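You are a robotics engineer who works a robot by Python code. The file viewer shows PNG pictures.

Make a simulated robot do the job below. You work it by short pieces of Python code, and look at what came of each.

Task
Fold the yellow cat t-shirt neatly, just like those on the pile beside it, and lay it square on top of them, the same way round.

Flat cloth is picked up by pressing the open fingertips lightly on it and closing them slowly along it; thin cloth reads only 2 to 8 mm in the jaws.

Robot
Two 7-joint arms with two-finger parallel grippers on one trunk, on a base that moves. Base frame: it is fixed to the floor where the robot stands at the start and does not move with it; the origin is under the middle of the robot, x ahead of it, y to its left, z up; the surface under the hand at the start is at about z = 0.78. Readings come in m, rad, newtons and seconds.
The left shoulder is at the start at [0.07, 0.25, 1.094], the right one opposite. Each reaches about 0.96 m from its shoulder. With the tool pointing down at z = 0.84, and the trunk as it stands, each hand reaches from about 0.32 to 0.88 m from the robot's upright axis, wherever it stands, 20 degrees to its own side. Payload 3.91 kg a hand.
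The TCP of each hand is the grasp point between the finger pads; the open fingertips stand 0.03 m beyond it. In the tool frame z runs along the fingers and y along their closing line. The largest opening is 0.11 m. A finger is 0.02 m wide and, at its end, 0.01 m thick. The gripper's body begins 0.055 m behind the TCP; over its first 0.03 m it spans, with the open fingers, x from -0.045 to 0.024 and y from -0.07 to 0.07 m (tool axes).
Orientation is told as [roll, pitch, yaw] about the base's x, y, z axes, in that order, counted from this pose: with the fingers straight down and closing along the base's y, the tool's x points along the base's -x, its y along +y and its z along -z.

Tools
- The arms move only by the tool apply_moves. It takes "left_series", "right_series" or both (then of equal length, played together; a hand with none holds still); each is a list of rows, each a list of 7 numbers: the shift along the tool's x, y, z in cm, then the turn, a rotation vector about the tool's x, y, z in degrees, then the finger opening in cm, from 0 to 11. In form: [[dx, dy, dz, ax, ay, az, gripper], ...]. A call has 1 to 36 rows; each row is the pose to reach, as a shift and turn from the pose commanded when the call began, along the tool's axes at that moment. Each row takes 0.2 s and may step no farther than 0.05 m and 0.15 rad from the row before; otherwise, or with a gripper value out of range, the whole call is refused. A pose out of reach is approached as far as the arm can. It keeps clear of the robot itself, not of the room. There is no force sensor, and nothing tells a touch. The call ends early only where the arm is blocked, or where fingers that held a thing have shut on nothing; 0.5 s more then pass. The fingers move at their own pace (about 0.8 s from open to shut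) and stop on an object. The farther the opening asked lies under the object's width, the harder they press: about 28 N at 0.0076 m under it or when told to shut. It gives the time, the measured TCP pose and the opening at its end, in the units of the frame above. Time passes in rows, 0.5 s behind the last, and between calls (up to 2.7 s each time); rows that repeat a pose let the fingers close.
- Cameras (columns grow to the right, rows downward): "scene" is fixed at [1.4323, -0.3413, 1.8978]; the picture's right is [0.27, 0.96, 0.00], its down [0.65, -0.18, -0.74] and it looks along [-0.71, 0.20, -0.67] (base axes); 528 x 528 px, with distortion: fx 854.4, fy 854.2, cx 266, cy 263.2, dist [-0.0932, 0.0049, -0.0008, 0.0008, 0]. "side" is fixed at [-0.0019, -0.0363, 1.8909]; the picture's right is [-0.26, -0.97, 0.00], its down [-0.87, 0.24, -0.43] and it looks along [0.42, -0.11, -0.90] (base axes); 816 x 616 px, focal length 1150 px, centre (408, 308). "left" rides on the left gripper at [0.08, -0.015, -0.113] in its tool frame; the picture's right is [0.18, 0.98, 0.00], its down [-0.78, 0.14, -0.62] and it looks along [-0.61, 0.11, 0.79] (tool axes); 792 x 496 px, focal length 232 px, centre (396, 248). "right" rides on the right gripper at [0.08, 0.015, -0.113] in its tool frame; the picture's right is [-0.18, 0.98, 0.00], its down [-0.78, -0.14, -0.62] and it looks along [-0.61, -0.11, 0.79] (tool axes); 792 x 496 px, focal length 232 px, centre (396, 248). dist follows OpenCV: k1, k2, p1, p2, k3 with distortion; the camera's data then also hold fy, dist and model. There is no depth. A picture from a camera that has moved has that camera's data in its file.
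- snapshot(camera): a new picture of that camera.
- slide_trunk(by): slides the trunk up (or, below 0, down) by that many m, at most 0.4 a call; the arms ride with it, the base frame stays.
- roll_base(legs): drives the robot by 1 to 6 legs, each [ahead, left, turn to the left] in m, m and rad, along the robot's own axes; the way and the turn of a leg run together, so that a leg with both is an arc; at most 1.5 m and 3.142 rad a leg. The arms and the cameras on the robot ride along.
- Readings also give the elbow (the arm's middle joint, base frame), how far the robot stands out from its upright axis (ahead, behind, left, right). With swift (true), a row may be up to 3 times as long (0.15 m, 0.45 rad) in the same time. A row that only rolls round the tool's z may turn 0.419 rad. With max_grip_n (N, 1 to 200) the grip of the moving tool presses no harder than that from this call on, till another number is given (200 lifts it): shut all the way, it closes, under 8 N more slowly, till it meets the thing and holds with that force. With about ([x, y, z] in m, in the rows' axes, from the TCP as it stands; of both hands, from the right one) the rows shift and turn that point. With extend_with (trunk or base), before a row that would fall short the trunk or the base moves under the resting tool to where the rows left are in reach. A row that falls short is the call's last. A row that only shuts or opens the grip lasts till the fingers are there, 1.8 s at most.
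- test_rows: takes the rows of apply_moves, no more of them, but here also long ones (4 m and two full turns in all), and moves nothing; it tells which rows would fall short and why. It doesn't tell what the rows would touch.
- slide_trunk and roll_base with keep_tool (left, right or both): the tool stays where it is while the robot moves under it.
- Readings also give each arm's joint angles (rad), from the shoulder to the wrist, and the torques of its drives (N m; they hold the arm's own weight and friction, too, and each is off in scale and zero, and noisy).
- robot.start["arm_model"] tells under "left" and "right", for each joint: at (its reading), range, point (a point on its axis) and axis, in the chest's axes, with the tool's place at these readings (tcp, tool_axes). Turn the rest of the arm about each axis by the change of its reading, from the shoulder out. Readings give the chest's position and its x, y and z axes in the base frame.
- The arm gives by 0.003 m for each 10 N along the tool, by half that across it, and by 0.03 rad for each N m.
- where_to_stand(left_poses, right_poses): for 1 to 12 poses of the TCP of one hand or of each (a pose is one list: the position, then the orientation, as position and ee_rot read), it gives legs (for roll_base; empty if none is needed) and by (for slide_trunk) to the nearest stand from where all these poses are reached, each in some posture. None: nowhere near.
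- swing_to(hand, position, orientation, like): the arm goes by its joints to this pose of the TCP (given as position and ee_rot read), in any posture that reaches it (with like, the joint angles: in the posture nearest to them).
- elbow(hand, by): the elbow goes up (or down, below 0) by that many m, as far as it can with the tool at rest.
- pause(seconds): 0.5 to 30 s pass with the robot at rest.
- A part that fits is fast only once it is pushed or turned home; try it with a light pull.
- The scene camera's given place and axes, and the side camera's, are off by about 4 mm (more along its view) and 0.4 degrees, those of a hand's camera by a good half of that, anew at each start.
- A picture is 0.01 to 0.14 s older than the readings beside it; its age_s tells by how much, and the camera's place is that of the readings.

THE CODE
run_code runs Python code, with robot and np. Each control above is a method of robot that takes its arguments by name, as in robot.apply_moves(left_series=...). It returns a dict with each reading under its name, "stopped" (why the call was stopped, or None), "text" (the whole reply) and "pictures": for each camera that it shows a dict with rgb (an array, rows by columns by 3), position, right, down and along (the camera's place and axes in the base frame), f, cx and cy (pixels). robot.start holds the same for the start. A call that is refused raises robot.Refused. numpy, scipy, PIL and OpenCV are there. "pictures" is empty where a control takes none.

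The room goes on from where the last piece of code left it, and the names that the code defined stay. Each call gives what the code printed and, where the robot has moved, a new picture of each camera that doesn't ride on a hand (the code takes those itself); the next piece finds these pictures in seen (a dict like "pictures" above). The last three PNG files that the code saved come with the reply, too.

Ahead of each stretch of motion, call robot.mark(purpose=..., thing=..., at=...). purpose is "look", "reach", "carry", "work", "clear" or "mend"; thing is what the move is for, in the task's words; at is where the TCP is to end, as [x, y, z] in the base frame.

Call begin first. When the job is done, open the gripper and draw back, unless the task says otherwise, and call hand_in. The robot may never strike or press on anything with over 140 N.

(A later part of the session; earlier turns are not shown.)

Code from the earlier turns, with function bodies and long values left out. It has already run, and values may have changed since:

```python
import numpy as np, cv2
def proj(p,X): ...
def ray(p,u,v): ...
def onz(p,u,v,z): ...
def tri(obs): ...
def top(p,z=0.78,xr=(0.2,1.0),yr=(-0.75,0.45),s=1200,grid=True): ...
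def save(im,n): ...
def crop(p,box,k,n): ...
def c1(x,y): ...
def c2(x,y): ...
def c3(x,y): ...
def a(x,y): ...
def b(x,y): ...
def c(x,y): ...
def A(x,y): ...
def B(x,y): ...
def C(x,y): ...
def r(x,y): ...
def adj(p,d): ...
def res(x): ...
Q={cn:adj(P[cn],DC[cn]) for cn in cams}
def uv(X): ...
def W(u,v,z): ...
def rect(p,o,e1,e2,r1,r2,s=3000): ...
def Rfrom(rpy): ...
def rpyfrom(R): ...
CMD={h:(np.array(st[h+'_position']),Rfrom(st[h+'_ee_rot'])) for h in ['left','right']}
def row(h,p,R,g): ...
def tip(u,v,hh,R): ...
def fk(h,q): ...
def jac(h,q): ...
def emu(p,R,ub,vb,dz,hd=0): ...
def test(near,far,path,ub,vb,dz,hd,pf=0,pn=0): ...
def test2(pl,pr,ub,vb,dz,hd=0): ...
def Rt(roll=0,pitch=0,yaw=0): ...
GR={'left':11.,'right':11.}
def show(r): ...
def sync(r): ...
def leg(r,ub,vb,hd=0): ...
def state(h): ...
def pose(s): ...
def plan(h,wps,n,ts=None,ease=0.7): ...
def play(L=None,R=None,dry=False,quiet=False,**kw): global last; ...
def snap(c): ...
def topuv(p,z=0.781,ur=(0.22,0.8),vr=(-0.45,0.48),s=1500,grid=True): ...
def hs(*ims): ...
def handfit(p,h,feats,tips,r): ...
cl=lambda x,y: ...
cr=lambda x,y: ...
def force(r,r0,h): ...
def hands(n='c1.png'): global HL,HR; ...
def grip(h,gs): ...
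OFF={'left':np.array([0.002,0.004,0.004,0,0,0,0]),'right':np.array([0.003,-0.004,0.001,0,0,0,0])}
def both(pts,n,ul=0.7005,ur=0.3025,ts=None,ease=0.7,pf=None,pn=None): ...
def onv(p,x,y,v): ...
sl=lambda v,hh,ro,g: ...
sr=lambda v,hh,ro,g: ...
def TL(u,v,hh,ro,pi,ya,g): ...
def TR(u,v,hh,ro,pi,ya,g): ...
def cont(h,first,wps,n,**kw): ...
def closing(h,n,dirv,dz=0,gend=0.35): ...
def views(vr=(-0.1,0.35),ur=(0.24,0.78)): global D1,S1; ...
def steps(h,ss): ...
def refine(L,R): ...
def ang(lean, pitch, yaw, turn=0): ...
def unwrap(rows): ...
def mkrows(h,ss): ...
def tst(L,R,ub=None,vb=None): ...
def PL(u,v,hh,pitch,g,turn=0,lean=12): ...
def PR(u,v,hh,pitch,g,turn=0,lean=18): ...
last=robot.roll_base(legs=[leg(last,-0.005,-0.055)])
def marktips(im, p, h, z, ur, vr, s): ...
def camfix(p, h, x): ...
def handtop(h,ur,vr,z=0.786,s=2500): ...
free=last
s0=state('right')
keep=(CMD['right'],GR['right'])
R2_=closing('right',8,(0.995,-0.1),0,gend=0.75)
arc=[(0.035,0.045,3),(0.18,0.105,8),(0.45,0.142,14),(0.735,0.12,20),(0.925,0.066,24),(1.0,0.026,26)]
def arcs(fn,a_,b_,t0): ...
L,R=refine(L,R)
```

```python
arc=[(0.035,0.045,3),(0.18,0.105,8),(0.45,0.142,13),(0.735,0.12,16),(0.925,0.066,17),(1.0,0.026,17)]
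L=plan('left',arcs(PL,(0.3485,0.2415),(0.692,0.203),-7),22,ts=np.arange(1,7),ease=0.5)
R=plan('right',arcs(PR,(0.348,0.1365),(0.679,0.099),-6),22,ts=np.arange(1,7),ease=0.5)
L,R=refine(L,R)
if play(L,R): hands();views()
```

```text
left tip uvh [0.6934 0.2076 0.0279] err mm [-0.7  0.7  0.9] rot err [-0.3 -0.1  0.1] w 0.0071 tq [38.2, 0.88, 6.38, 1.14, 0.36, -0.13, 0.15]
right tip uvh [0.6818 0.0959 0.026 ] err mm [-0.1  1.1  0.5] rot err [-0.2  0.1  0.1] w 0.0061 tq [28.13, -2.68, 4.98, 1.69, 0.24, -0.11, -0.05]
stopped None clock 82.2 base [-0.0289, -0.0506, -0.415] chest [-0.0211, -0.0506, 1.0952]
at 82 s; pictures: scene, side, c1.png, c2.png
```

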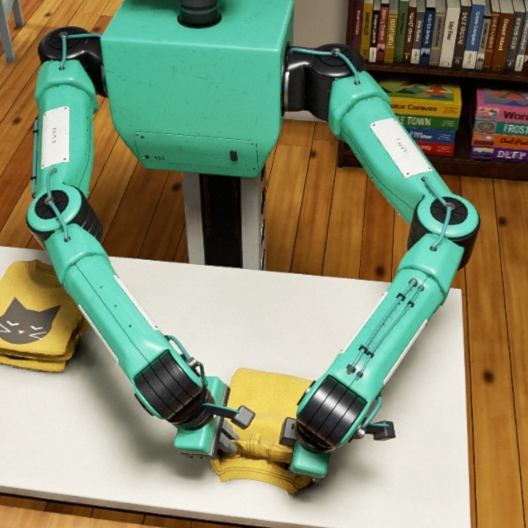

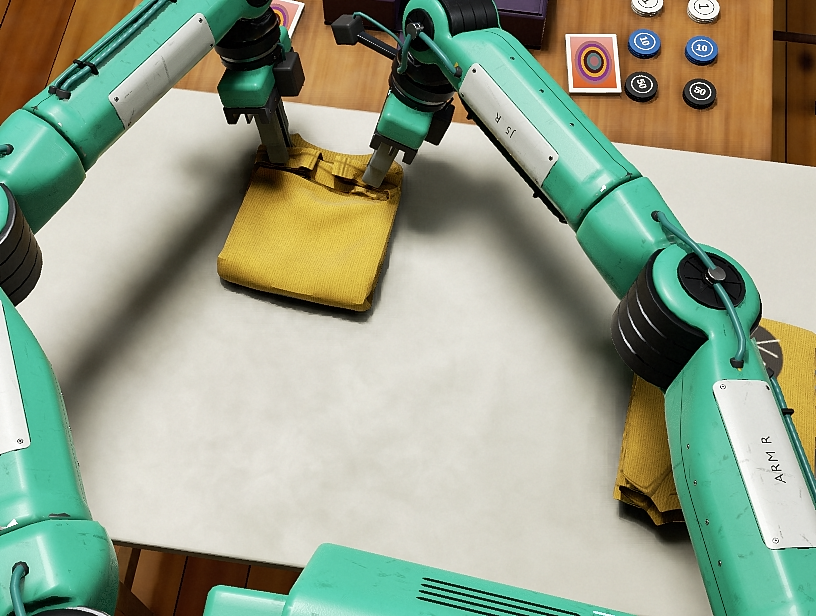

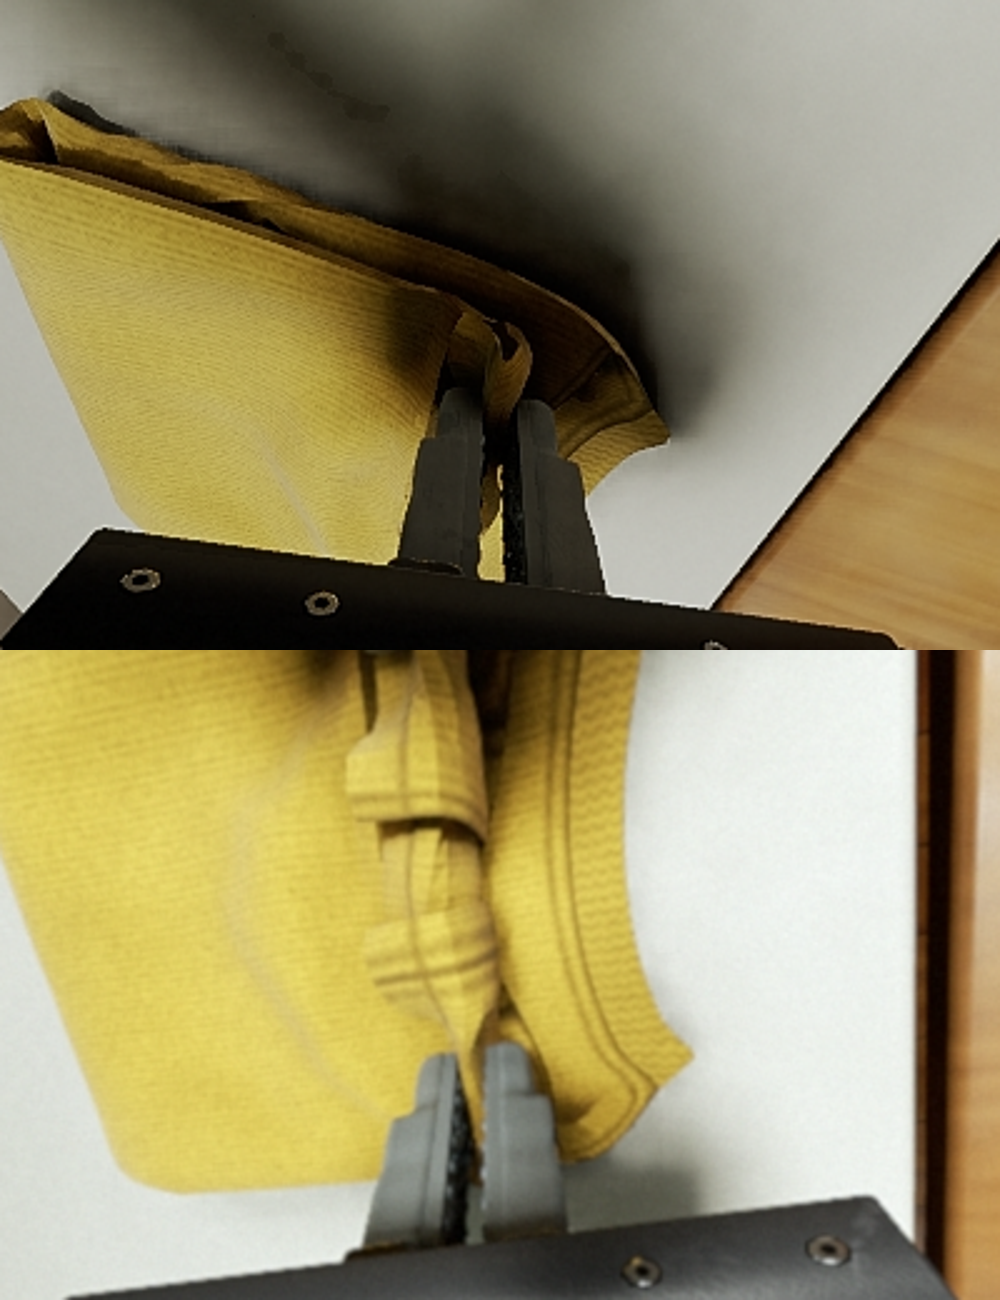

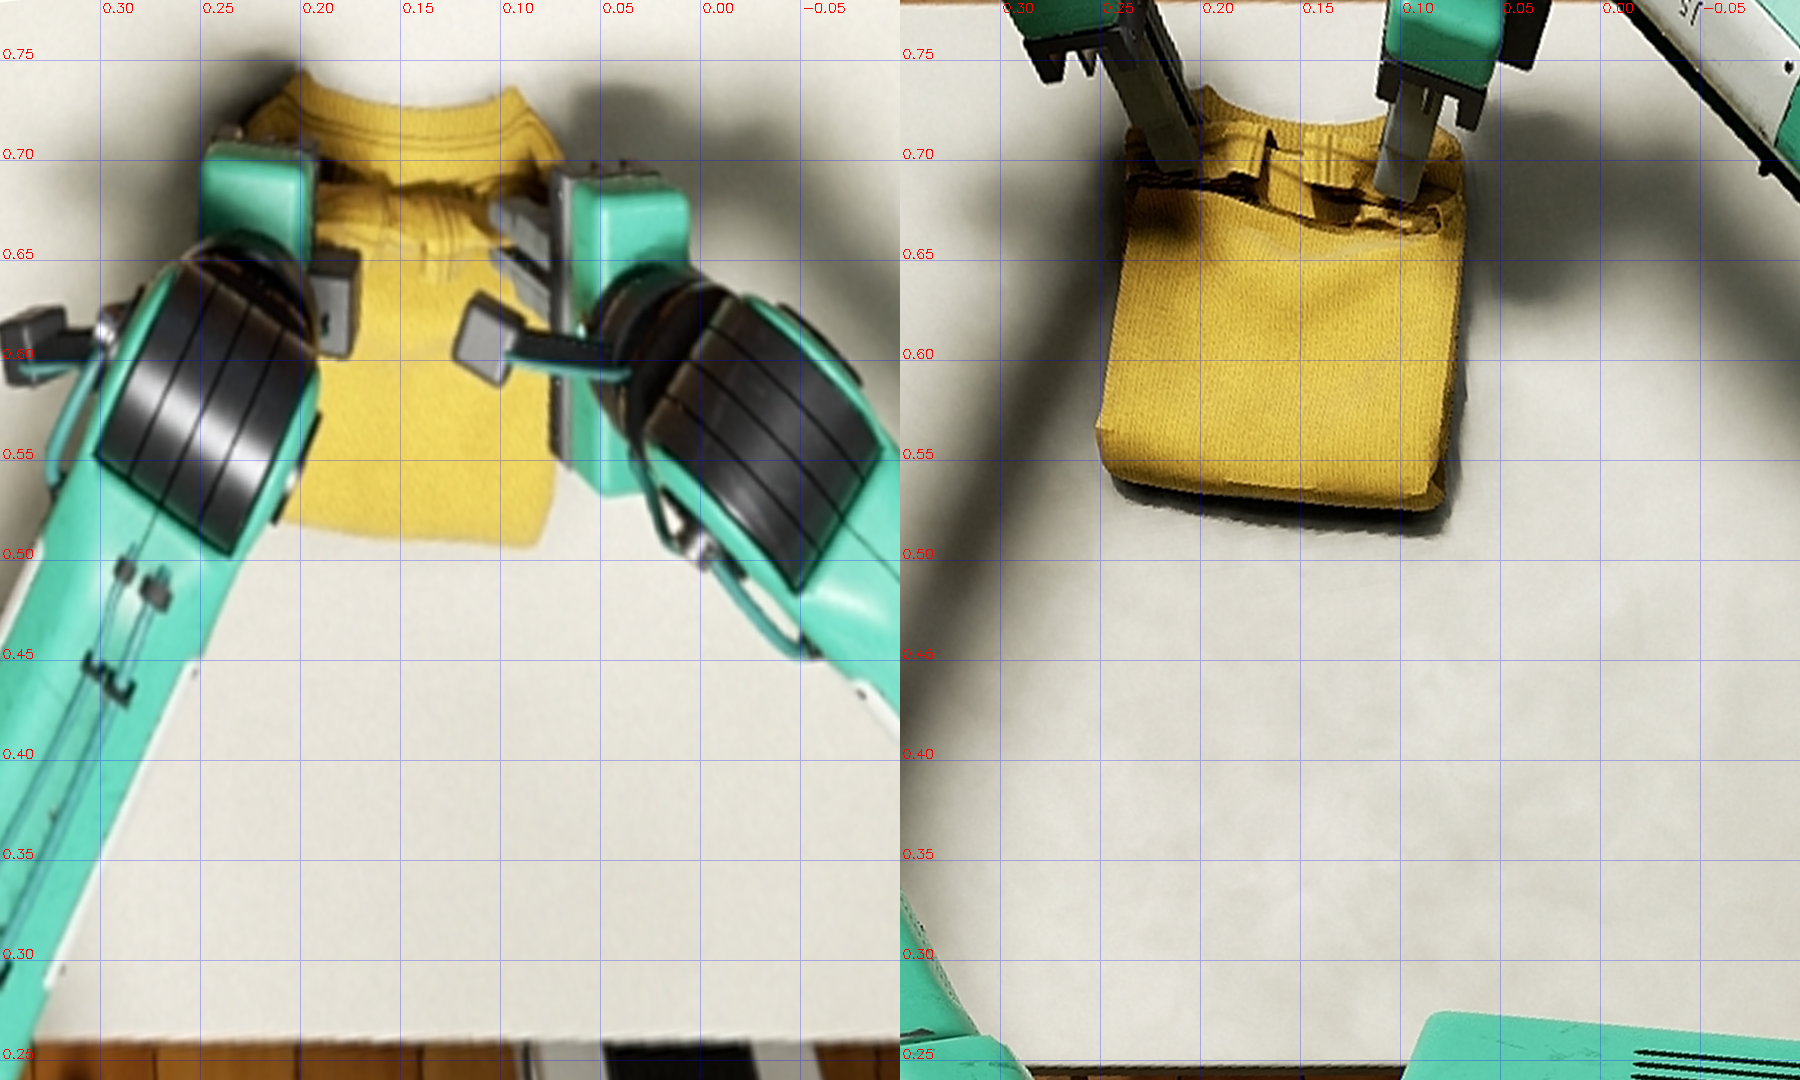

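```python
def byouter(fn,u0,v0,du,hh,p,g):
    k=g/200+0.004;pr=np.radians(p)
    return fn(u0+du+k*np.cos(pr),v0-0.05*(du+k),hh-k*np.sin(pr),p,g,turn=-3)
seq=[(-0.011,0.029,15,1.4),(-0.02,0.030,11,2.6),(-0.029,0.027,6,3.6),(-0.031,0.021,1,3.8),(-0.024,0.018,-4,3.8),(-0.013,0.0175,-8,3.8),(-0.002,0.0175,-11,3.8),(0.009,0.0175,-13,3.8),(0.02,0.0175,-15,3.8),(0.03,0.0175,-16,3.8),(0.04,0.0175,-17,3.8),(0.048,0.02,-18,3.8),(0.052,0.032,-19,3.8),(0.046,0.052,-20,3.8),(0.03,0.07,-21,3.8)]
L=np.array([byouter(PL,0.692,0.203,*q) for q in seq]);R=np.array([byouter(PR,0.679,0.099,q[0]+0.006*i/14,*q[1:]) for i,q in enumerate(seq)])
L,R=refine(L,R)
if play(L,R): hands();views()
```

```text
left tip uvh [0.745  0.2052 0.0795] err mm [-0.5  0.9  0.3] rot err [-0.   0.1  0.2] w 0.0391 tq [33.62, 1.05, 7.96, 1.3, 0.06, 0.35, 0.14]
right tip uvh [0.7389 0.093  0.078 ] err mm [-0.6  1.1  0.2] rot err [-0.2 -0.2 -0. ] w 0.0391 tq [27.63, -1.19, 8.98, 0.37, -0.2, -0.42, 0.0]
stopped None clock 85.8 base [-0.0288, -0.0506, -0.415] chest [-0.021, -0.0505, 1.0933]
at 86 s; pictures: scene, side, c1.png, c2.png
```

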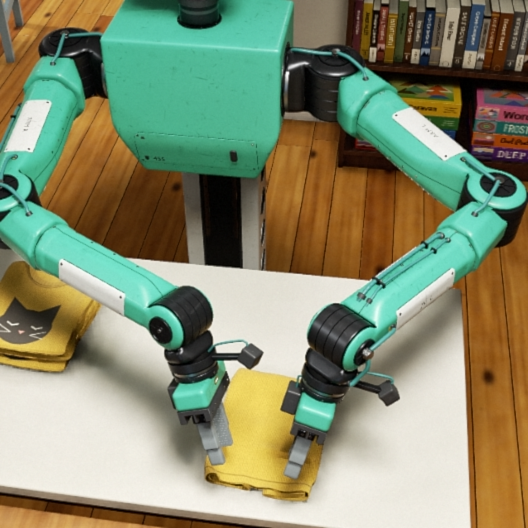

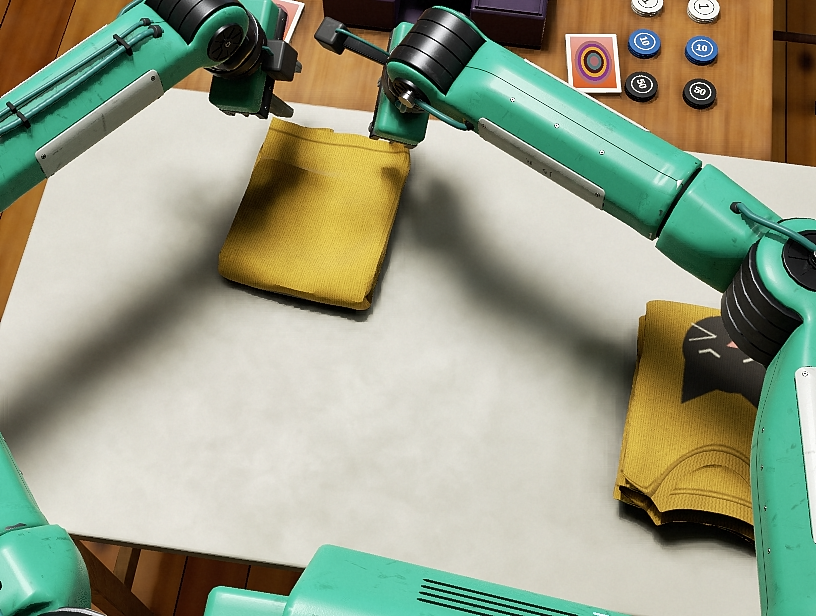

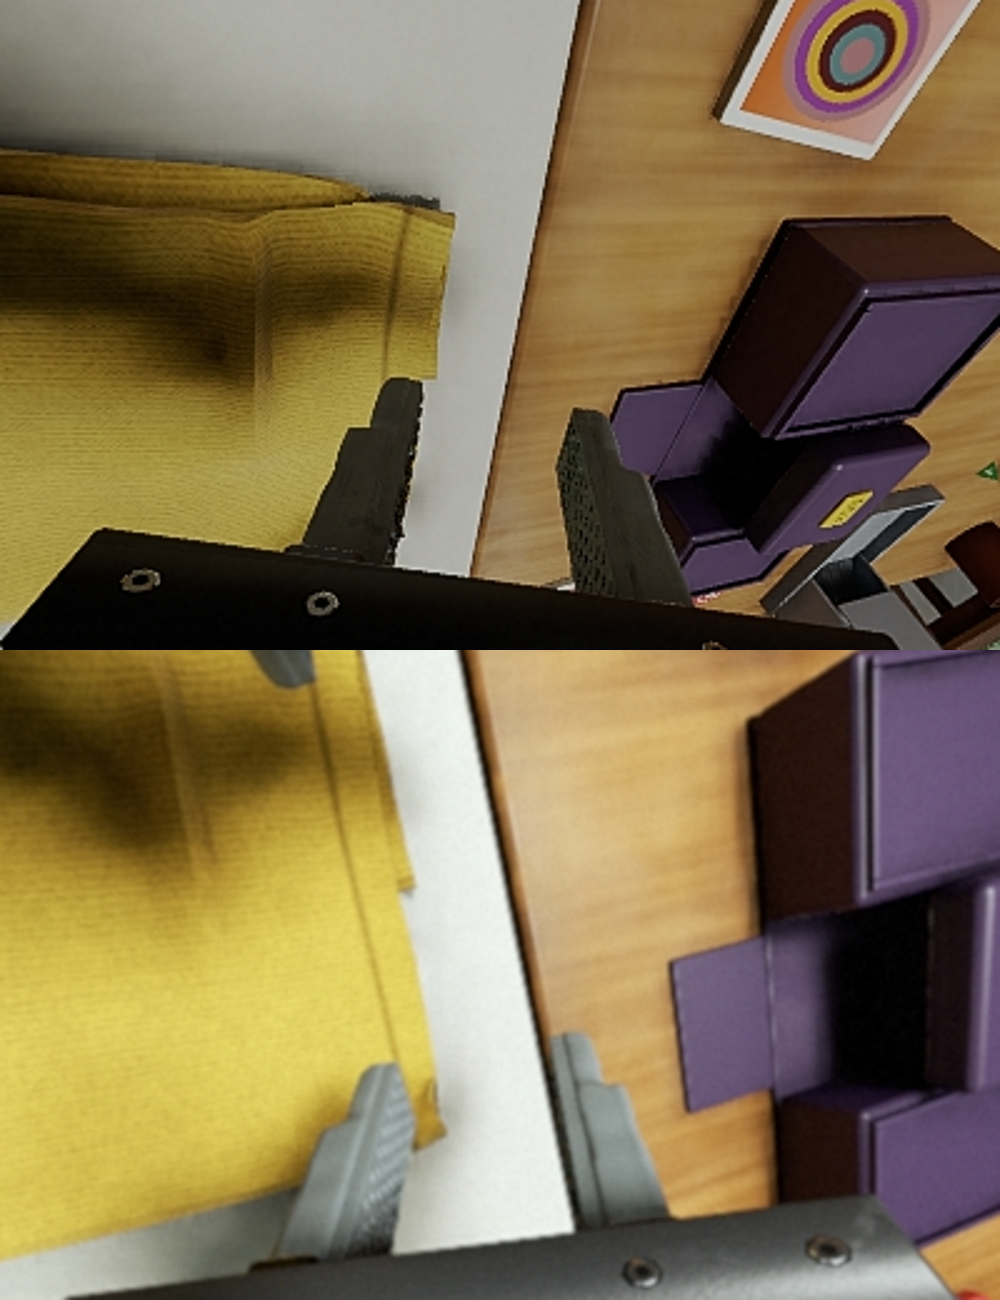

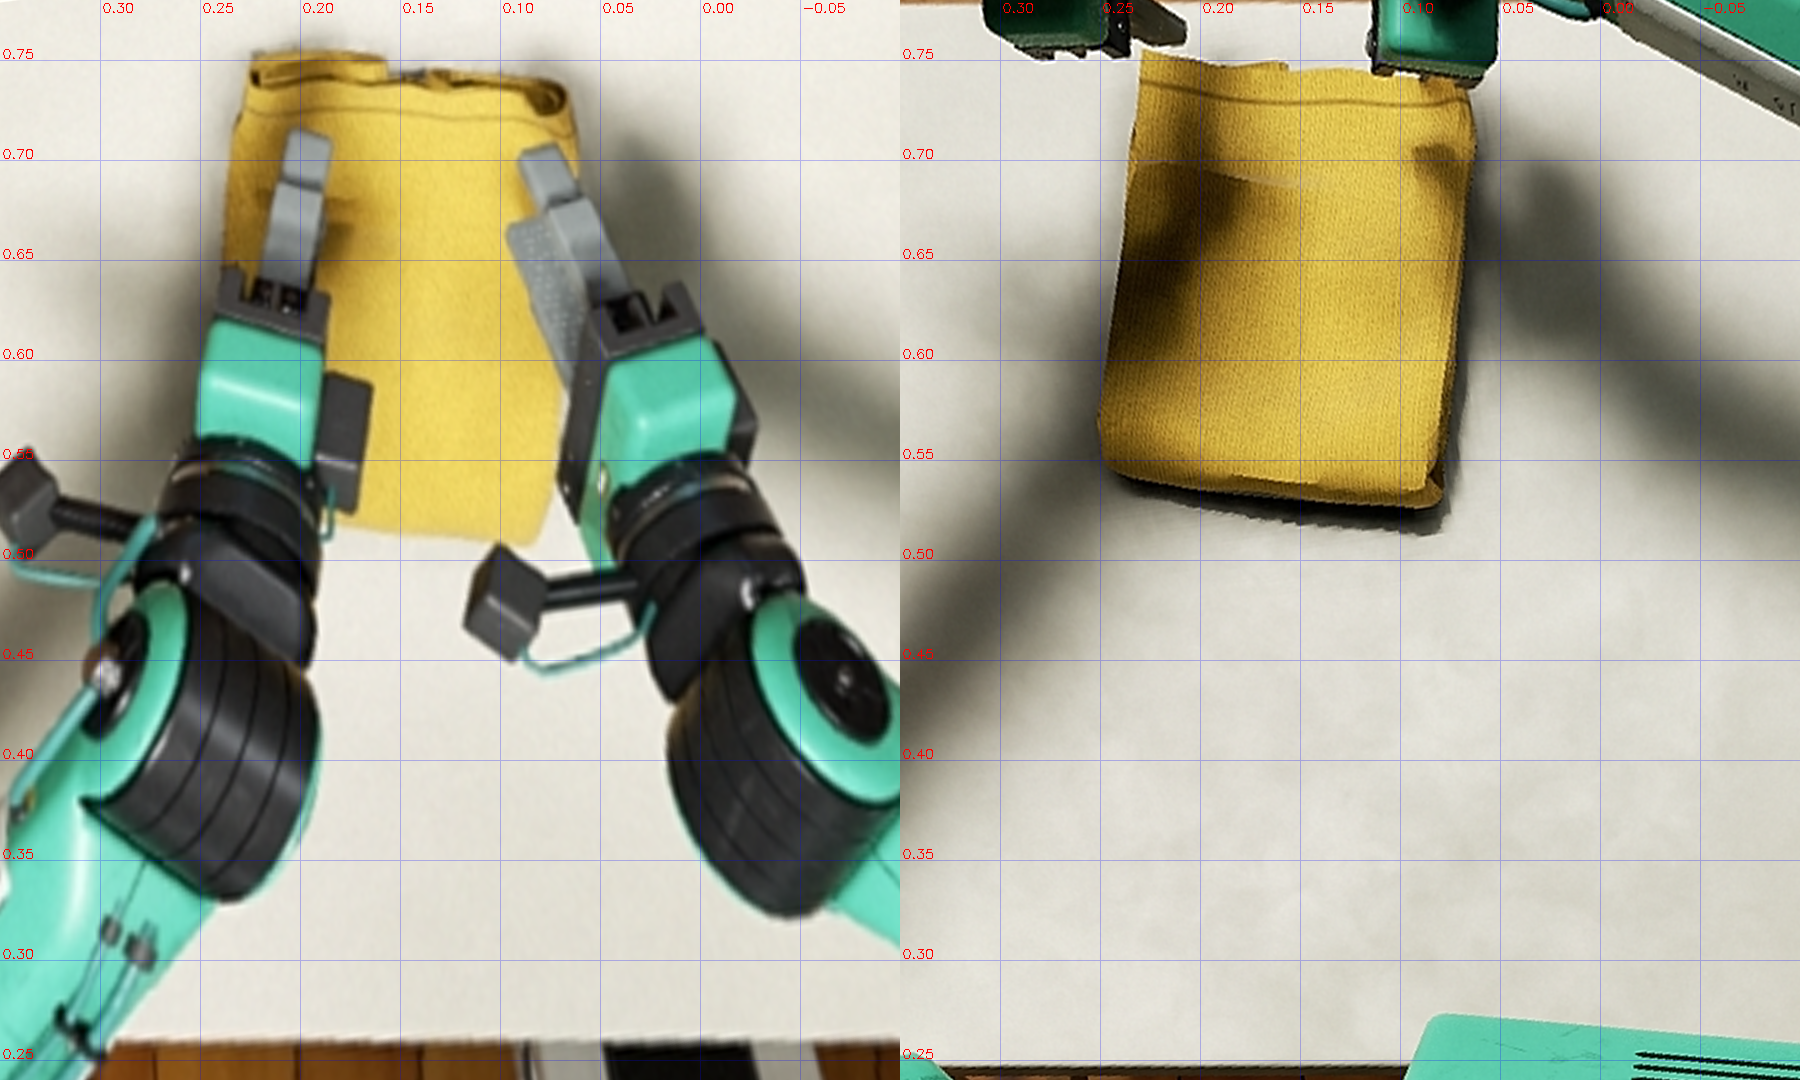

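```python
robot.mark(purpose='reach',thing='yellow cat t-shirt',at=W(0.54,0.22,0.82).tolist())
L=plan('left',[PL(0.63,0.212,0.085,-18,4,turn=-4),PL(0.547,0.218,0.045,-14,4,turn=-5)],9)
R=plan('right',[PR(0.62,0.104,0.085,-18,4,turn=-4),PR(0.537,0.11,0.045,-14,4,turn=-5)],9)
L,R=refine(L,R)
if play(L,R):
    hands();views(ur=(0.45,0.78));save(hs(handtop('left',(0.48,0.76),(0.05,0.3),z=0.792),handtop('right',(0.48,0.76),(0.03,0.28),z=0.792)),'c3.png')
```

```text
left tip uvh [0.5483 0.2215 0.0468] err mm [-0.7 -0.5  0.8] rot err [-0.1  0.1  0.3] w 0.0391 tq [23.11, 1.25, 7.27, 1.03, 0.06, 0.26, 0.1]
right tip uvh [0.5403 0.1072 0.0451] err mm [0.2 1.2 0.6] rot err [-0.  -0.1  0. ] w 0.0391 tq [23.93, -2.02, 10.34, 0.97, -0.3, -0.43, -0.06]
stopped None clock 88.7 base [-0.0289, -0.0506, -0.415] chest [-0.0224, -0.0498, 1.0955]
at 89 s; pictures: scene, side, c1.png, c2.png, c3.png
```

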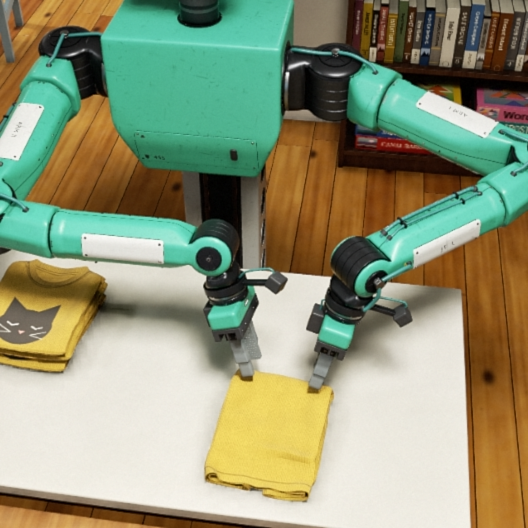

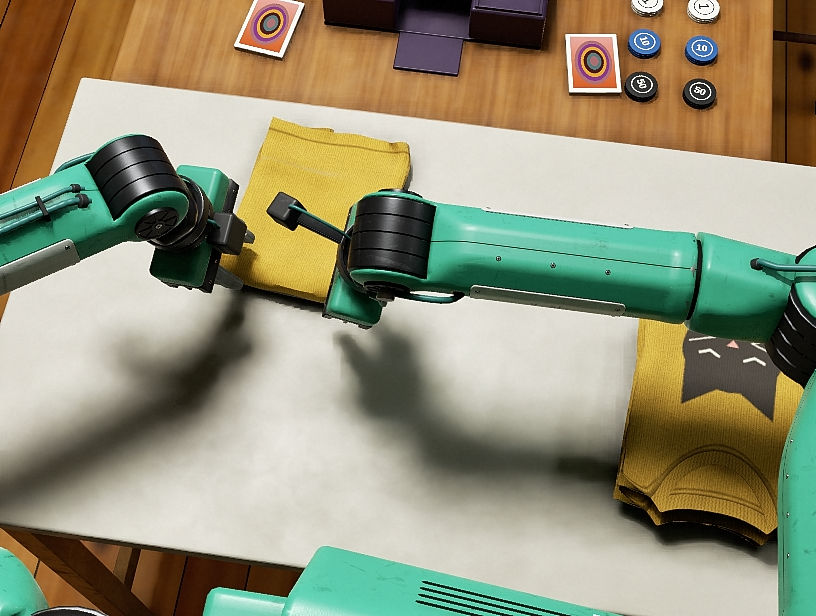

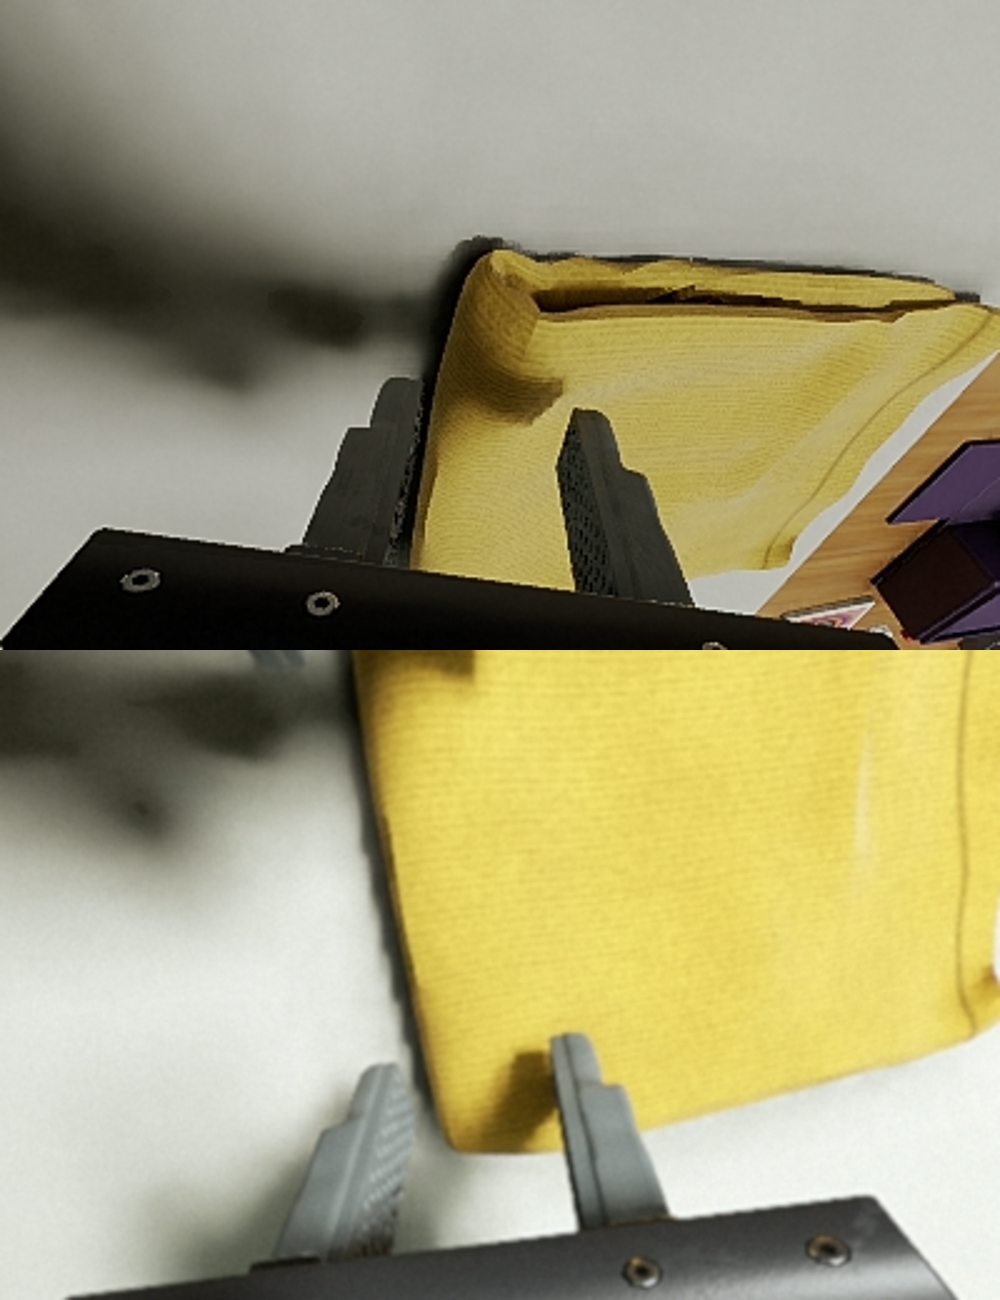

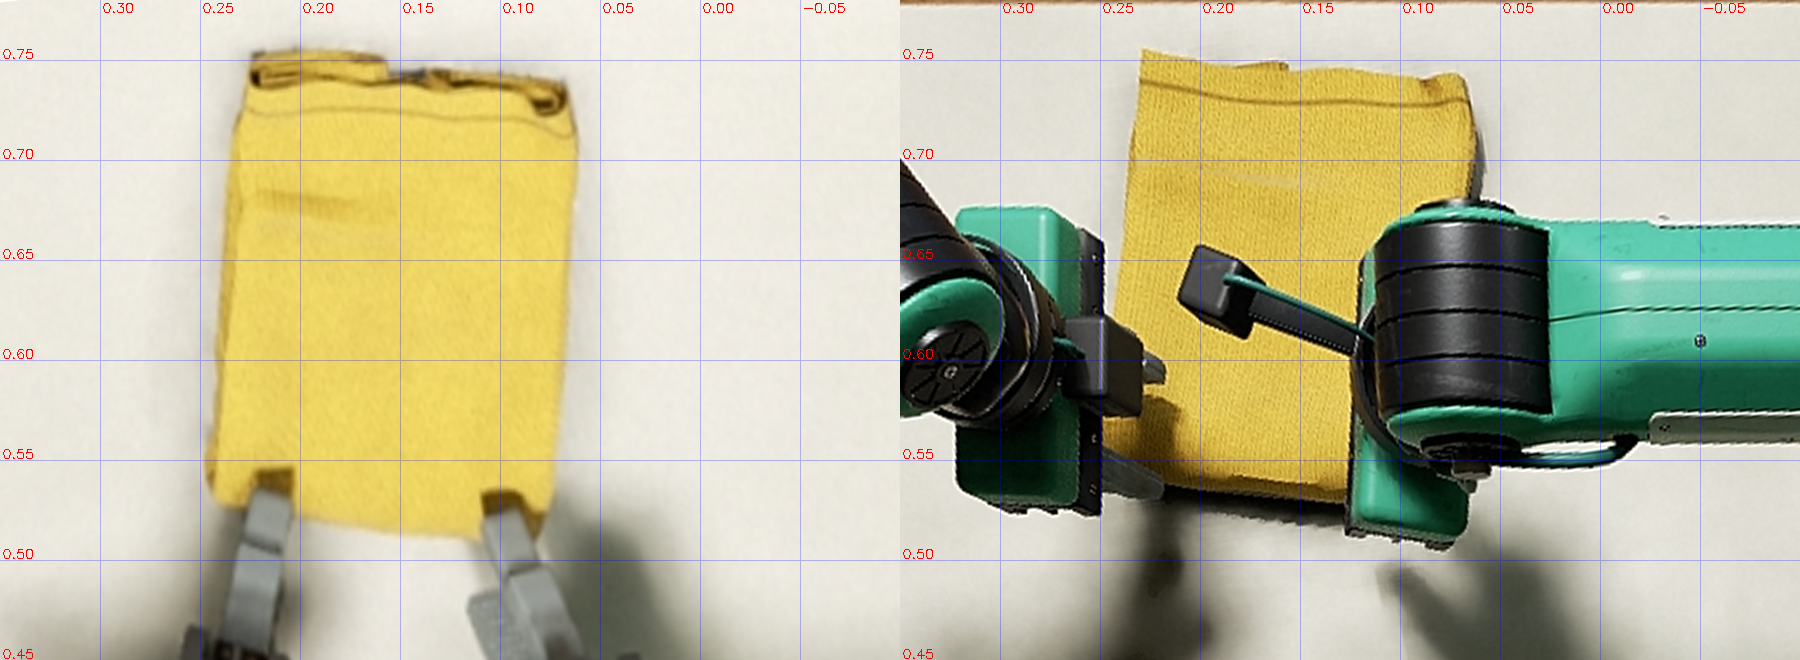

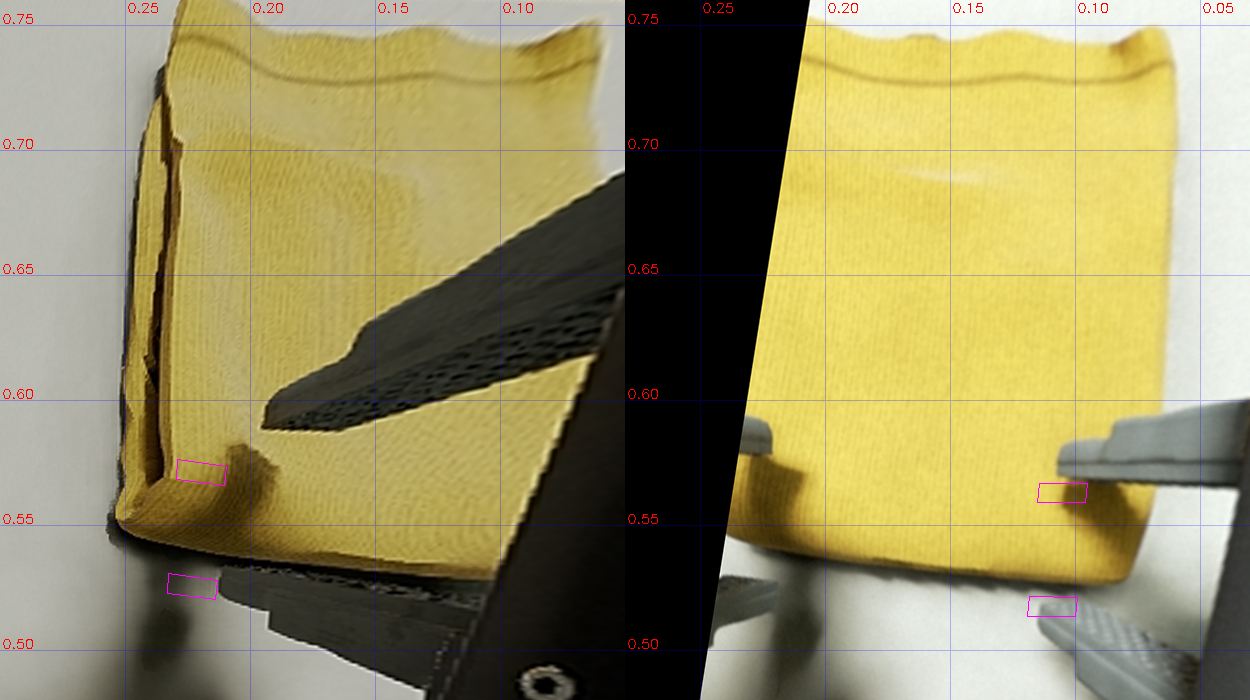

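```python
def bylower(fn,un,v0,du,hh,p,g,shut=False):
    k=g/200;pr=np.radians(p);x=du+k*np.cos(pr)
    return fn(un+x,v0-0.087*(x-0.01),hh-k*np.sin(pr),p,0 if shut else g,turn=-5)
seq=[(-0.009,0.032,-15,3.9),(-0.007,0.022,-17,3.8),(-0.006,0.012,-19,3.7),(-0.004,0.006,-20,3.6),(-0.003,0.004,-21,3.6),
     (-0.001,0.0042,-22,3.2),(0.001,0.0045,-24,2.8),(0.003,0.0048,-26,2.4),(0.004,0.0052,-29,2.0),(0.005,0.0056,-32,1.6),(0.006,0.006,-35,1.2),(0.006,0.0063,-37,0.75,True),(0.006,0.0063,-37,0.75,True)]
free=last
L=np.array([bylower(PL,0.539,0.217,*q) for q in seq]);R=np.array([bylower(PR,0.525,0.11,*q) for q in seq])
if play(L,R): print([force(last,free,h) for h in CMD]);hands();views(ur=(0.45,0.78))
```

```text
left tip uvh [0.5493 0.2207 0.0118] err mm [-0.9 -0.4  2. ] rot err [-0.5 -0.3  0.4] w 0.0078 tq [15.33, 4.91, 5.4, 2.97, 0.04, 0.04, 0.16]
right tip uvh [0.5372 0.1075 0.0106] err mm [0.1 1.5 2.5] rot err [-0.2 -0.2  0. ] w 0.0078 tq [20.98, -2.13, 8.62, 0.71, -0.22, -0.14, 0.05]
stopped None clock 91.5 base [-0.0288, -0.0506, -0.415] chest [-0.0233, -0.0493, 1.0955]
[array([14.1, -5.7,  2.4]), array([-0.1, -1.5,  5.7])]
at 92 s; pictures: scene, side, c1.png, c2.png
```

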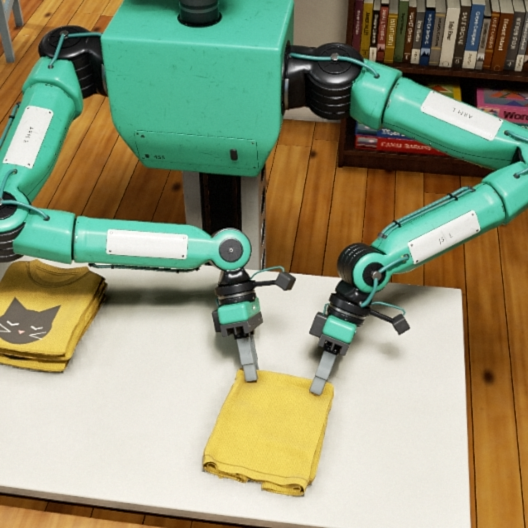

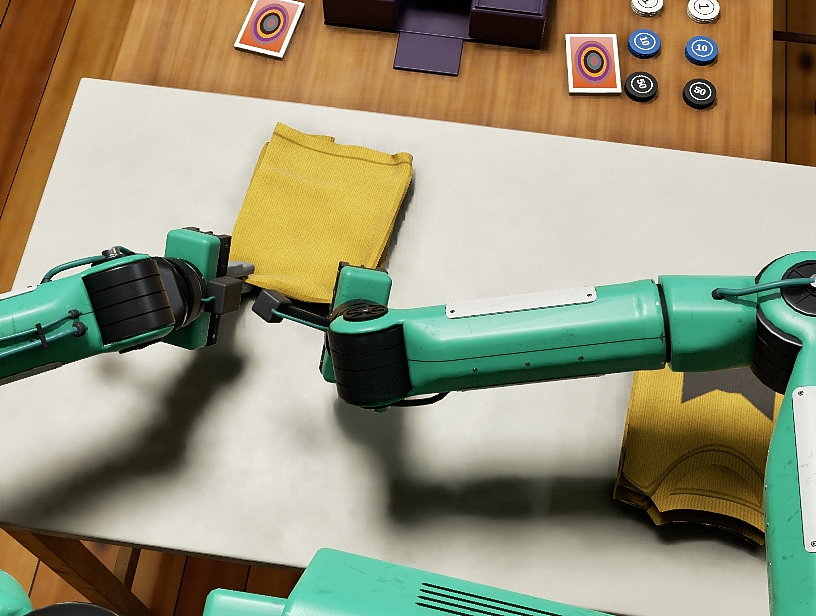

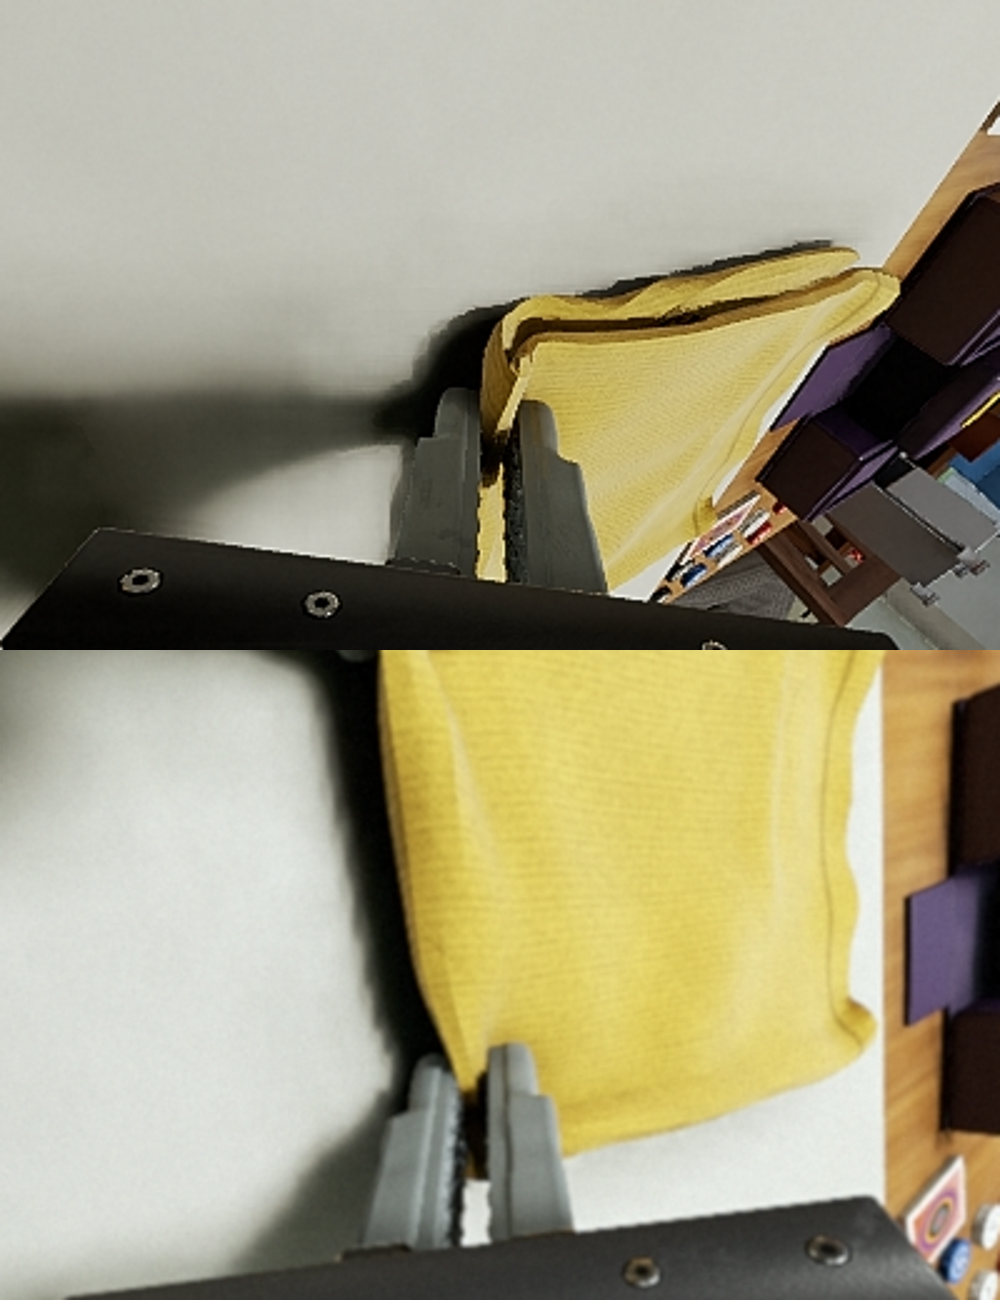

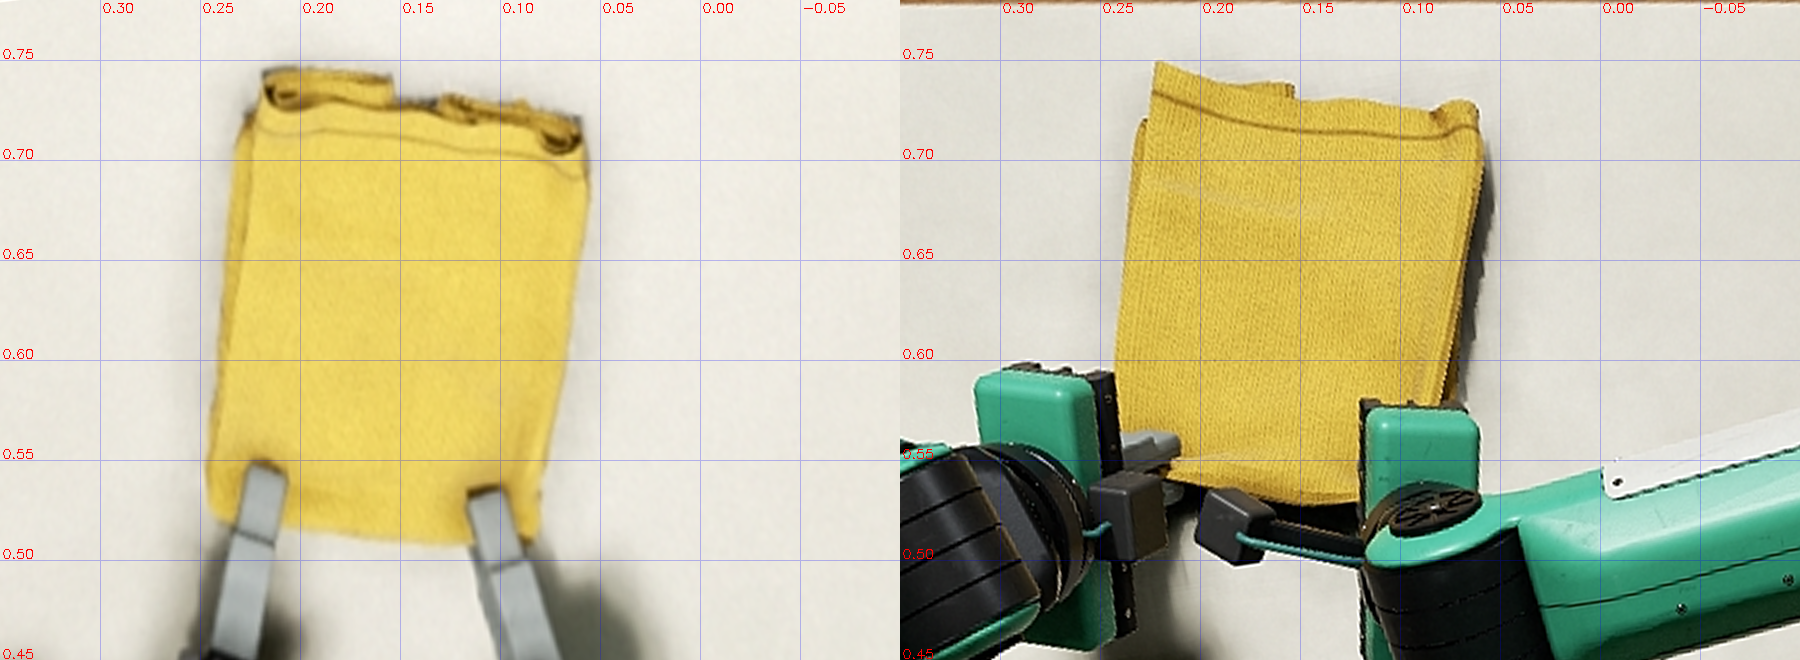

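```python
kw=dict(z=0.832,ur=(0.3,0.6),vr=(-0.42,-0.16),s=2300)
save(hs(topuv(Q['side'],**kw),topuv(Q['scene'],**kw),topuv(Q['right'],**kw)),'c1.png')
```

```text
at 92 s; pictures: c1.png
```

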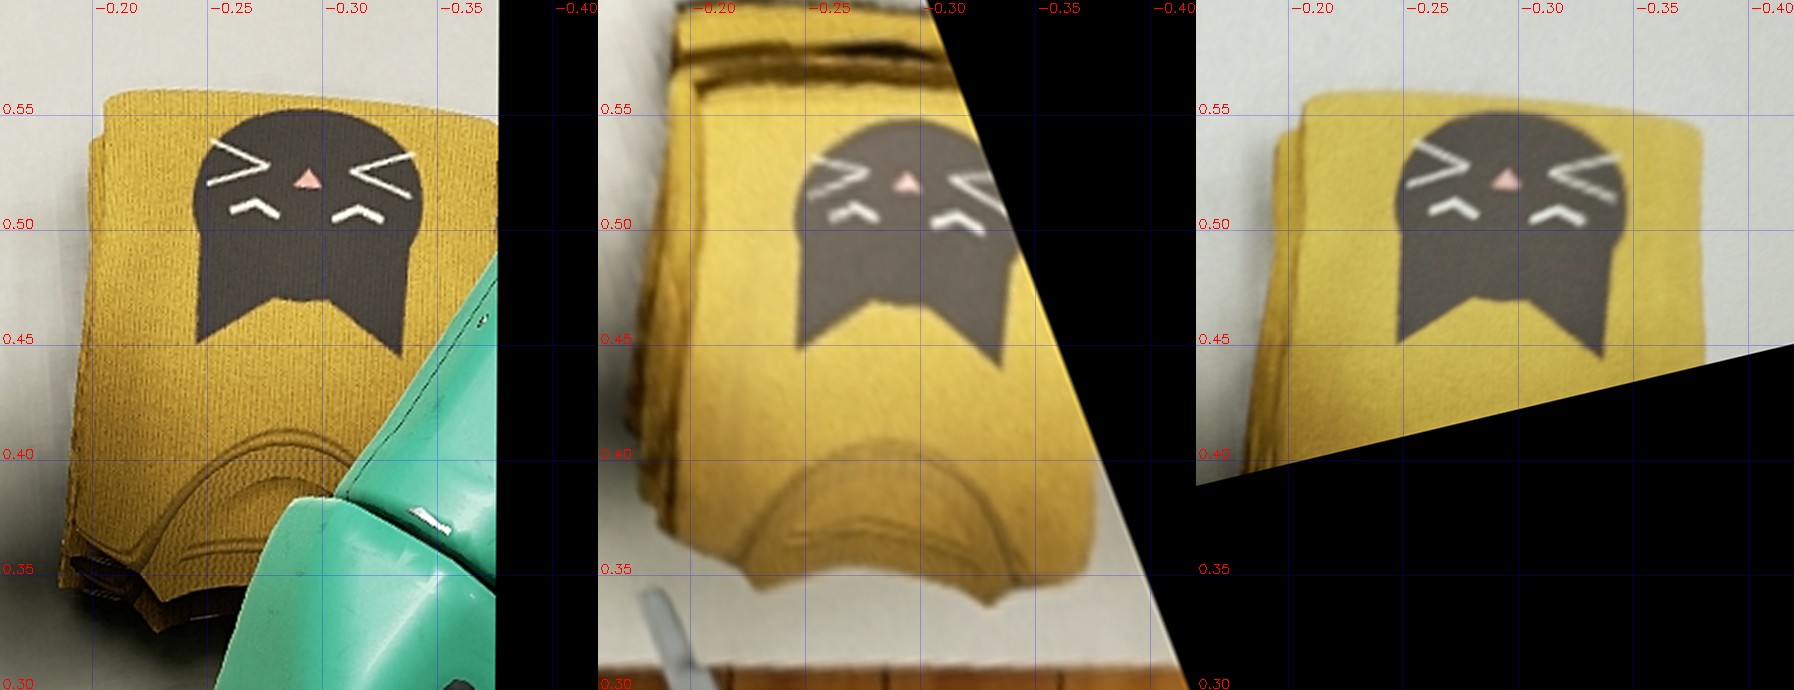

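```python
sL,sR=state('left')-OFF['left'],state('right')-OFF['right']
SEP=np.linalg.norm(sL[:2]-sR[:2]);C0=(sL[:2]+sR[:2])/2;A0=-np.degrees(np.arctan2(*(sL[:2]-sR[:2])));print(SEP,C0,A0)
def pair(wps,n,g=0,**kw):
    L=[];R=[]
    for u,v,hh,p,a_ in wps:
        e=np.array([-np.sin(np.radians(a_)),np.cos(np.radians(a_))])*SEP/2
        L.append(PL(u+e[0],v+e[1],hh,p,g,turn=a_-A0-5));R.append(PR(u-e[0],v-e[1],hh,p,g,turn=a_-A0-5))
    w=np.array([[*C0,0,0,0]]+[list(q) for q in wps],float);s=(state('left')+state('right'))/2;w[0,:3]=s[:3]
    kw.setdefault('ts',np.cumsum(np.linalg.norm(np.diff(w[:,:3],axis=0),axis=1)))
    return refine(plan('left',L,n,**kw),plan('right',R,n,**kw))
robot.mark(purpose='carry',thing='yellow cat t-shirt',at=W(0.55,-0.293,0.87).tolist())
L,R=pair([(0.553,0.163,0.06,-30,A0),(0.578,0.16,0.15,-18,A0),(0.565,0.12,0.245,-6,A0+1),(0.46,-0.07,0.29,0,-4),(0.33,-0.28,0.29,3,-2)],34,ease=0.75)
print(len(L))
if play(L,R): hands();S1=snap('scene');crop(S1,(0,120,200,400),4,'c2.png')
```

```text
0.1079120011861517 [0.54099488 0.16358745] -7.454298812748473
34
left tip uvh [ 0.3351 -0.2248  0.2926] err mm [ 1.  -2.7  1.6] rot err [-0.1 -0.2  0.4] w 0.0071 tq [25.69, 3.74, 6.68, -4.41, 0.16, -0.09, 0.07]
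right tip uvh [ 0.331  -0.3384  0.2898] err mm [-0.1 -0.5  0.3] rot err [ 0.   0.  -0.1] w 0.0071 tq [10.7, 0.23, 5.85, -4.71, -0.18, 0.05, -0.02]
stopped None clock 98.8 base [-0.0289, -0.0506, -0.415] chest [-0.0249, -0.0529, 1.095]
at 100 s; pictures: scene, side, c1.png, c2.png
```

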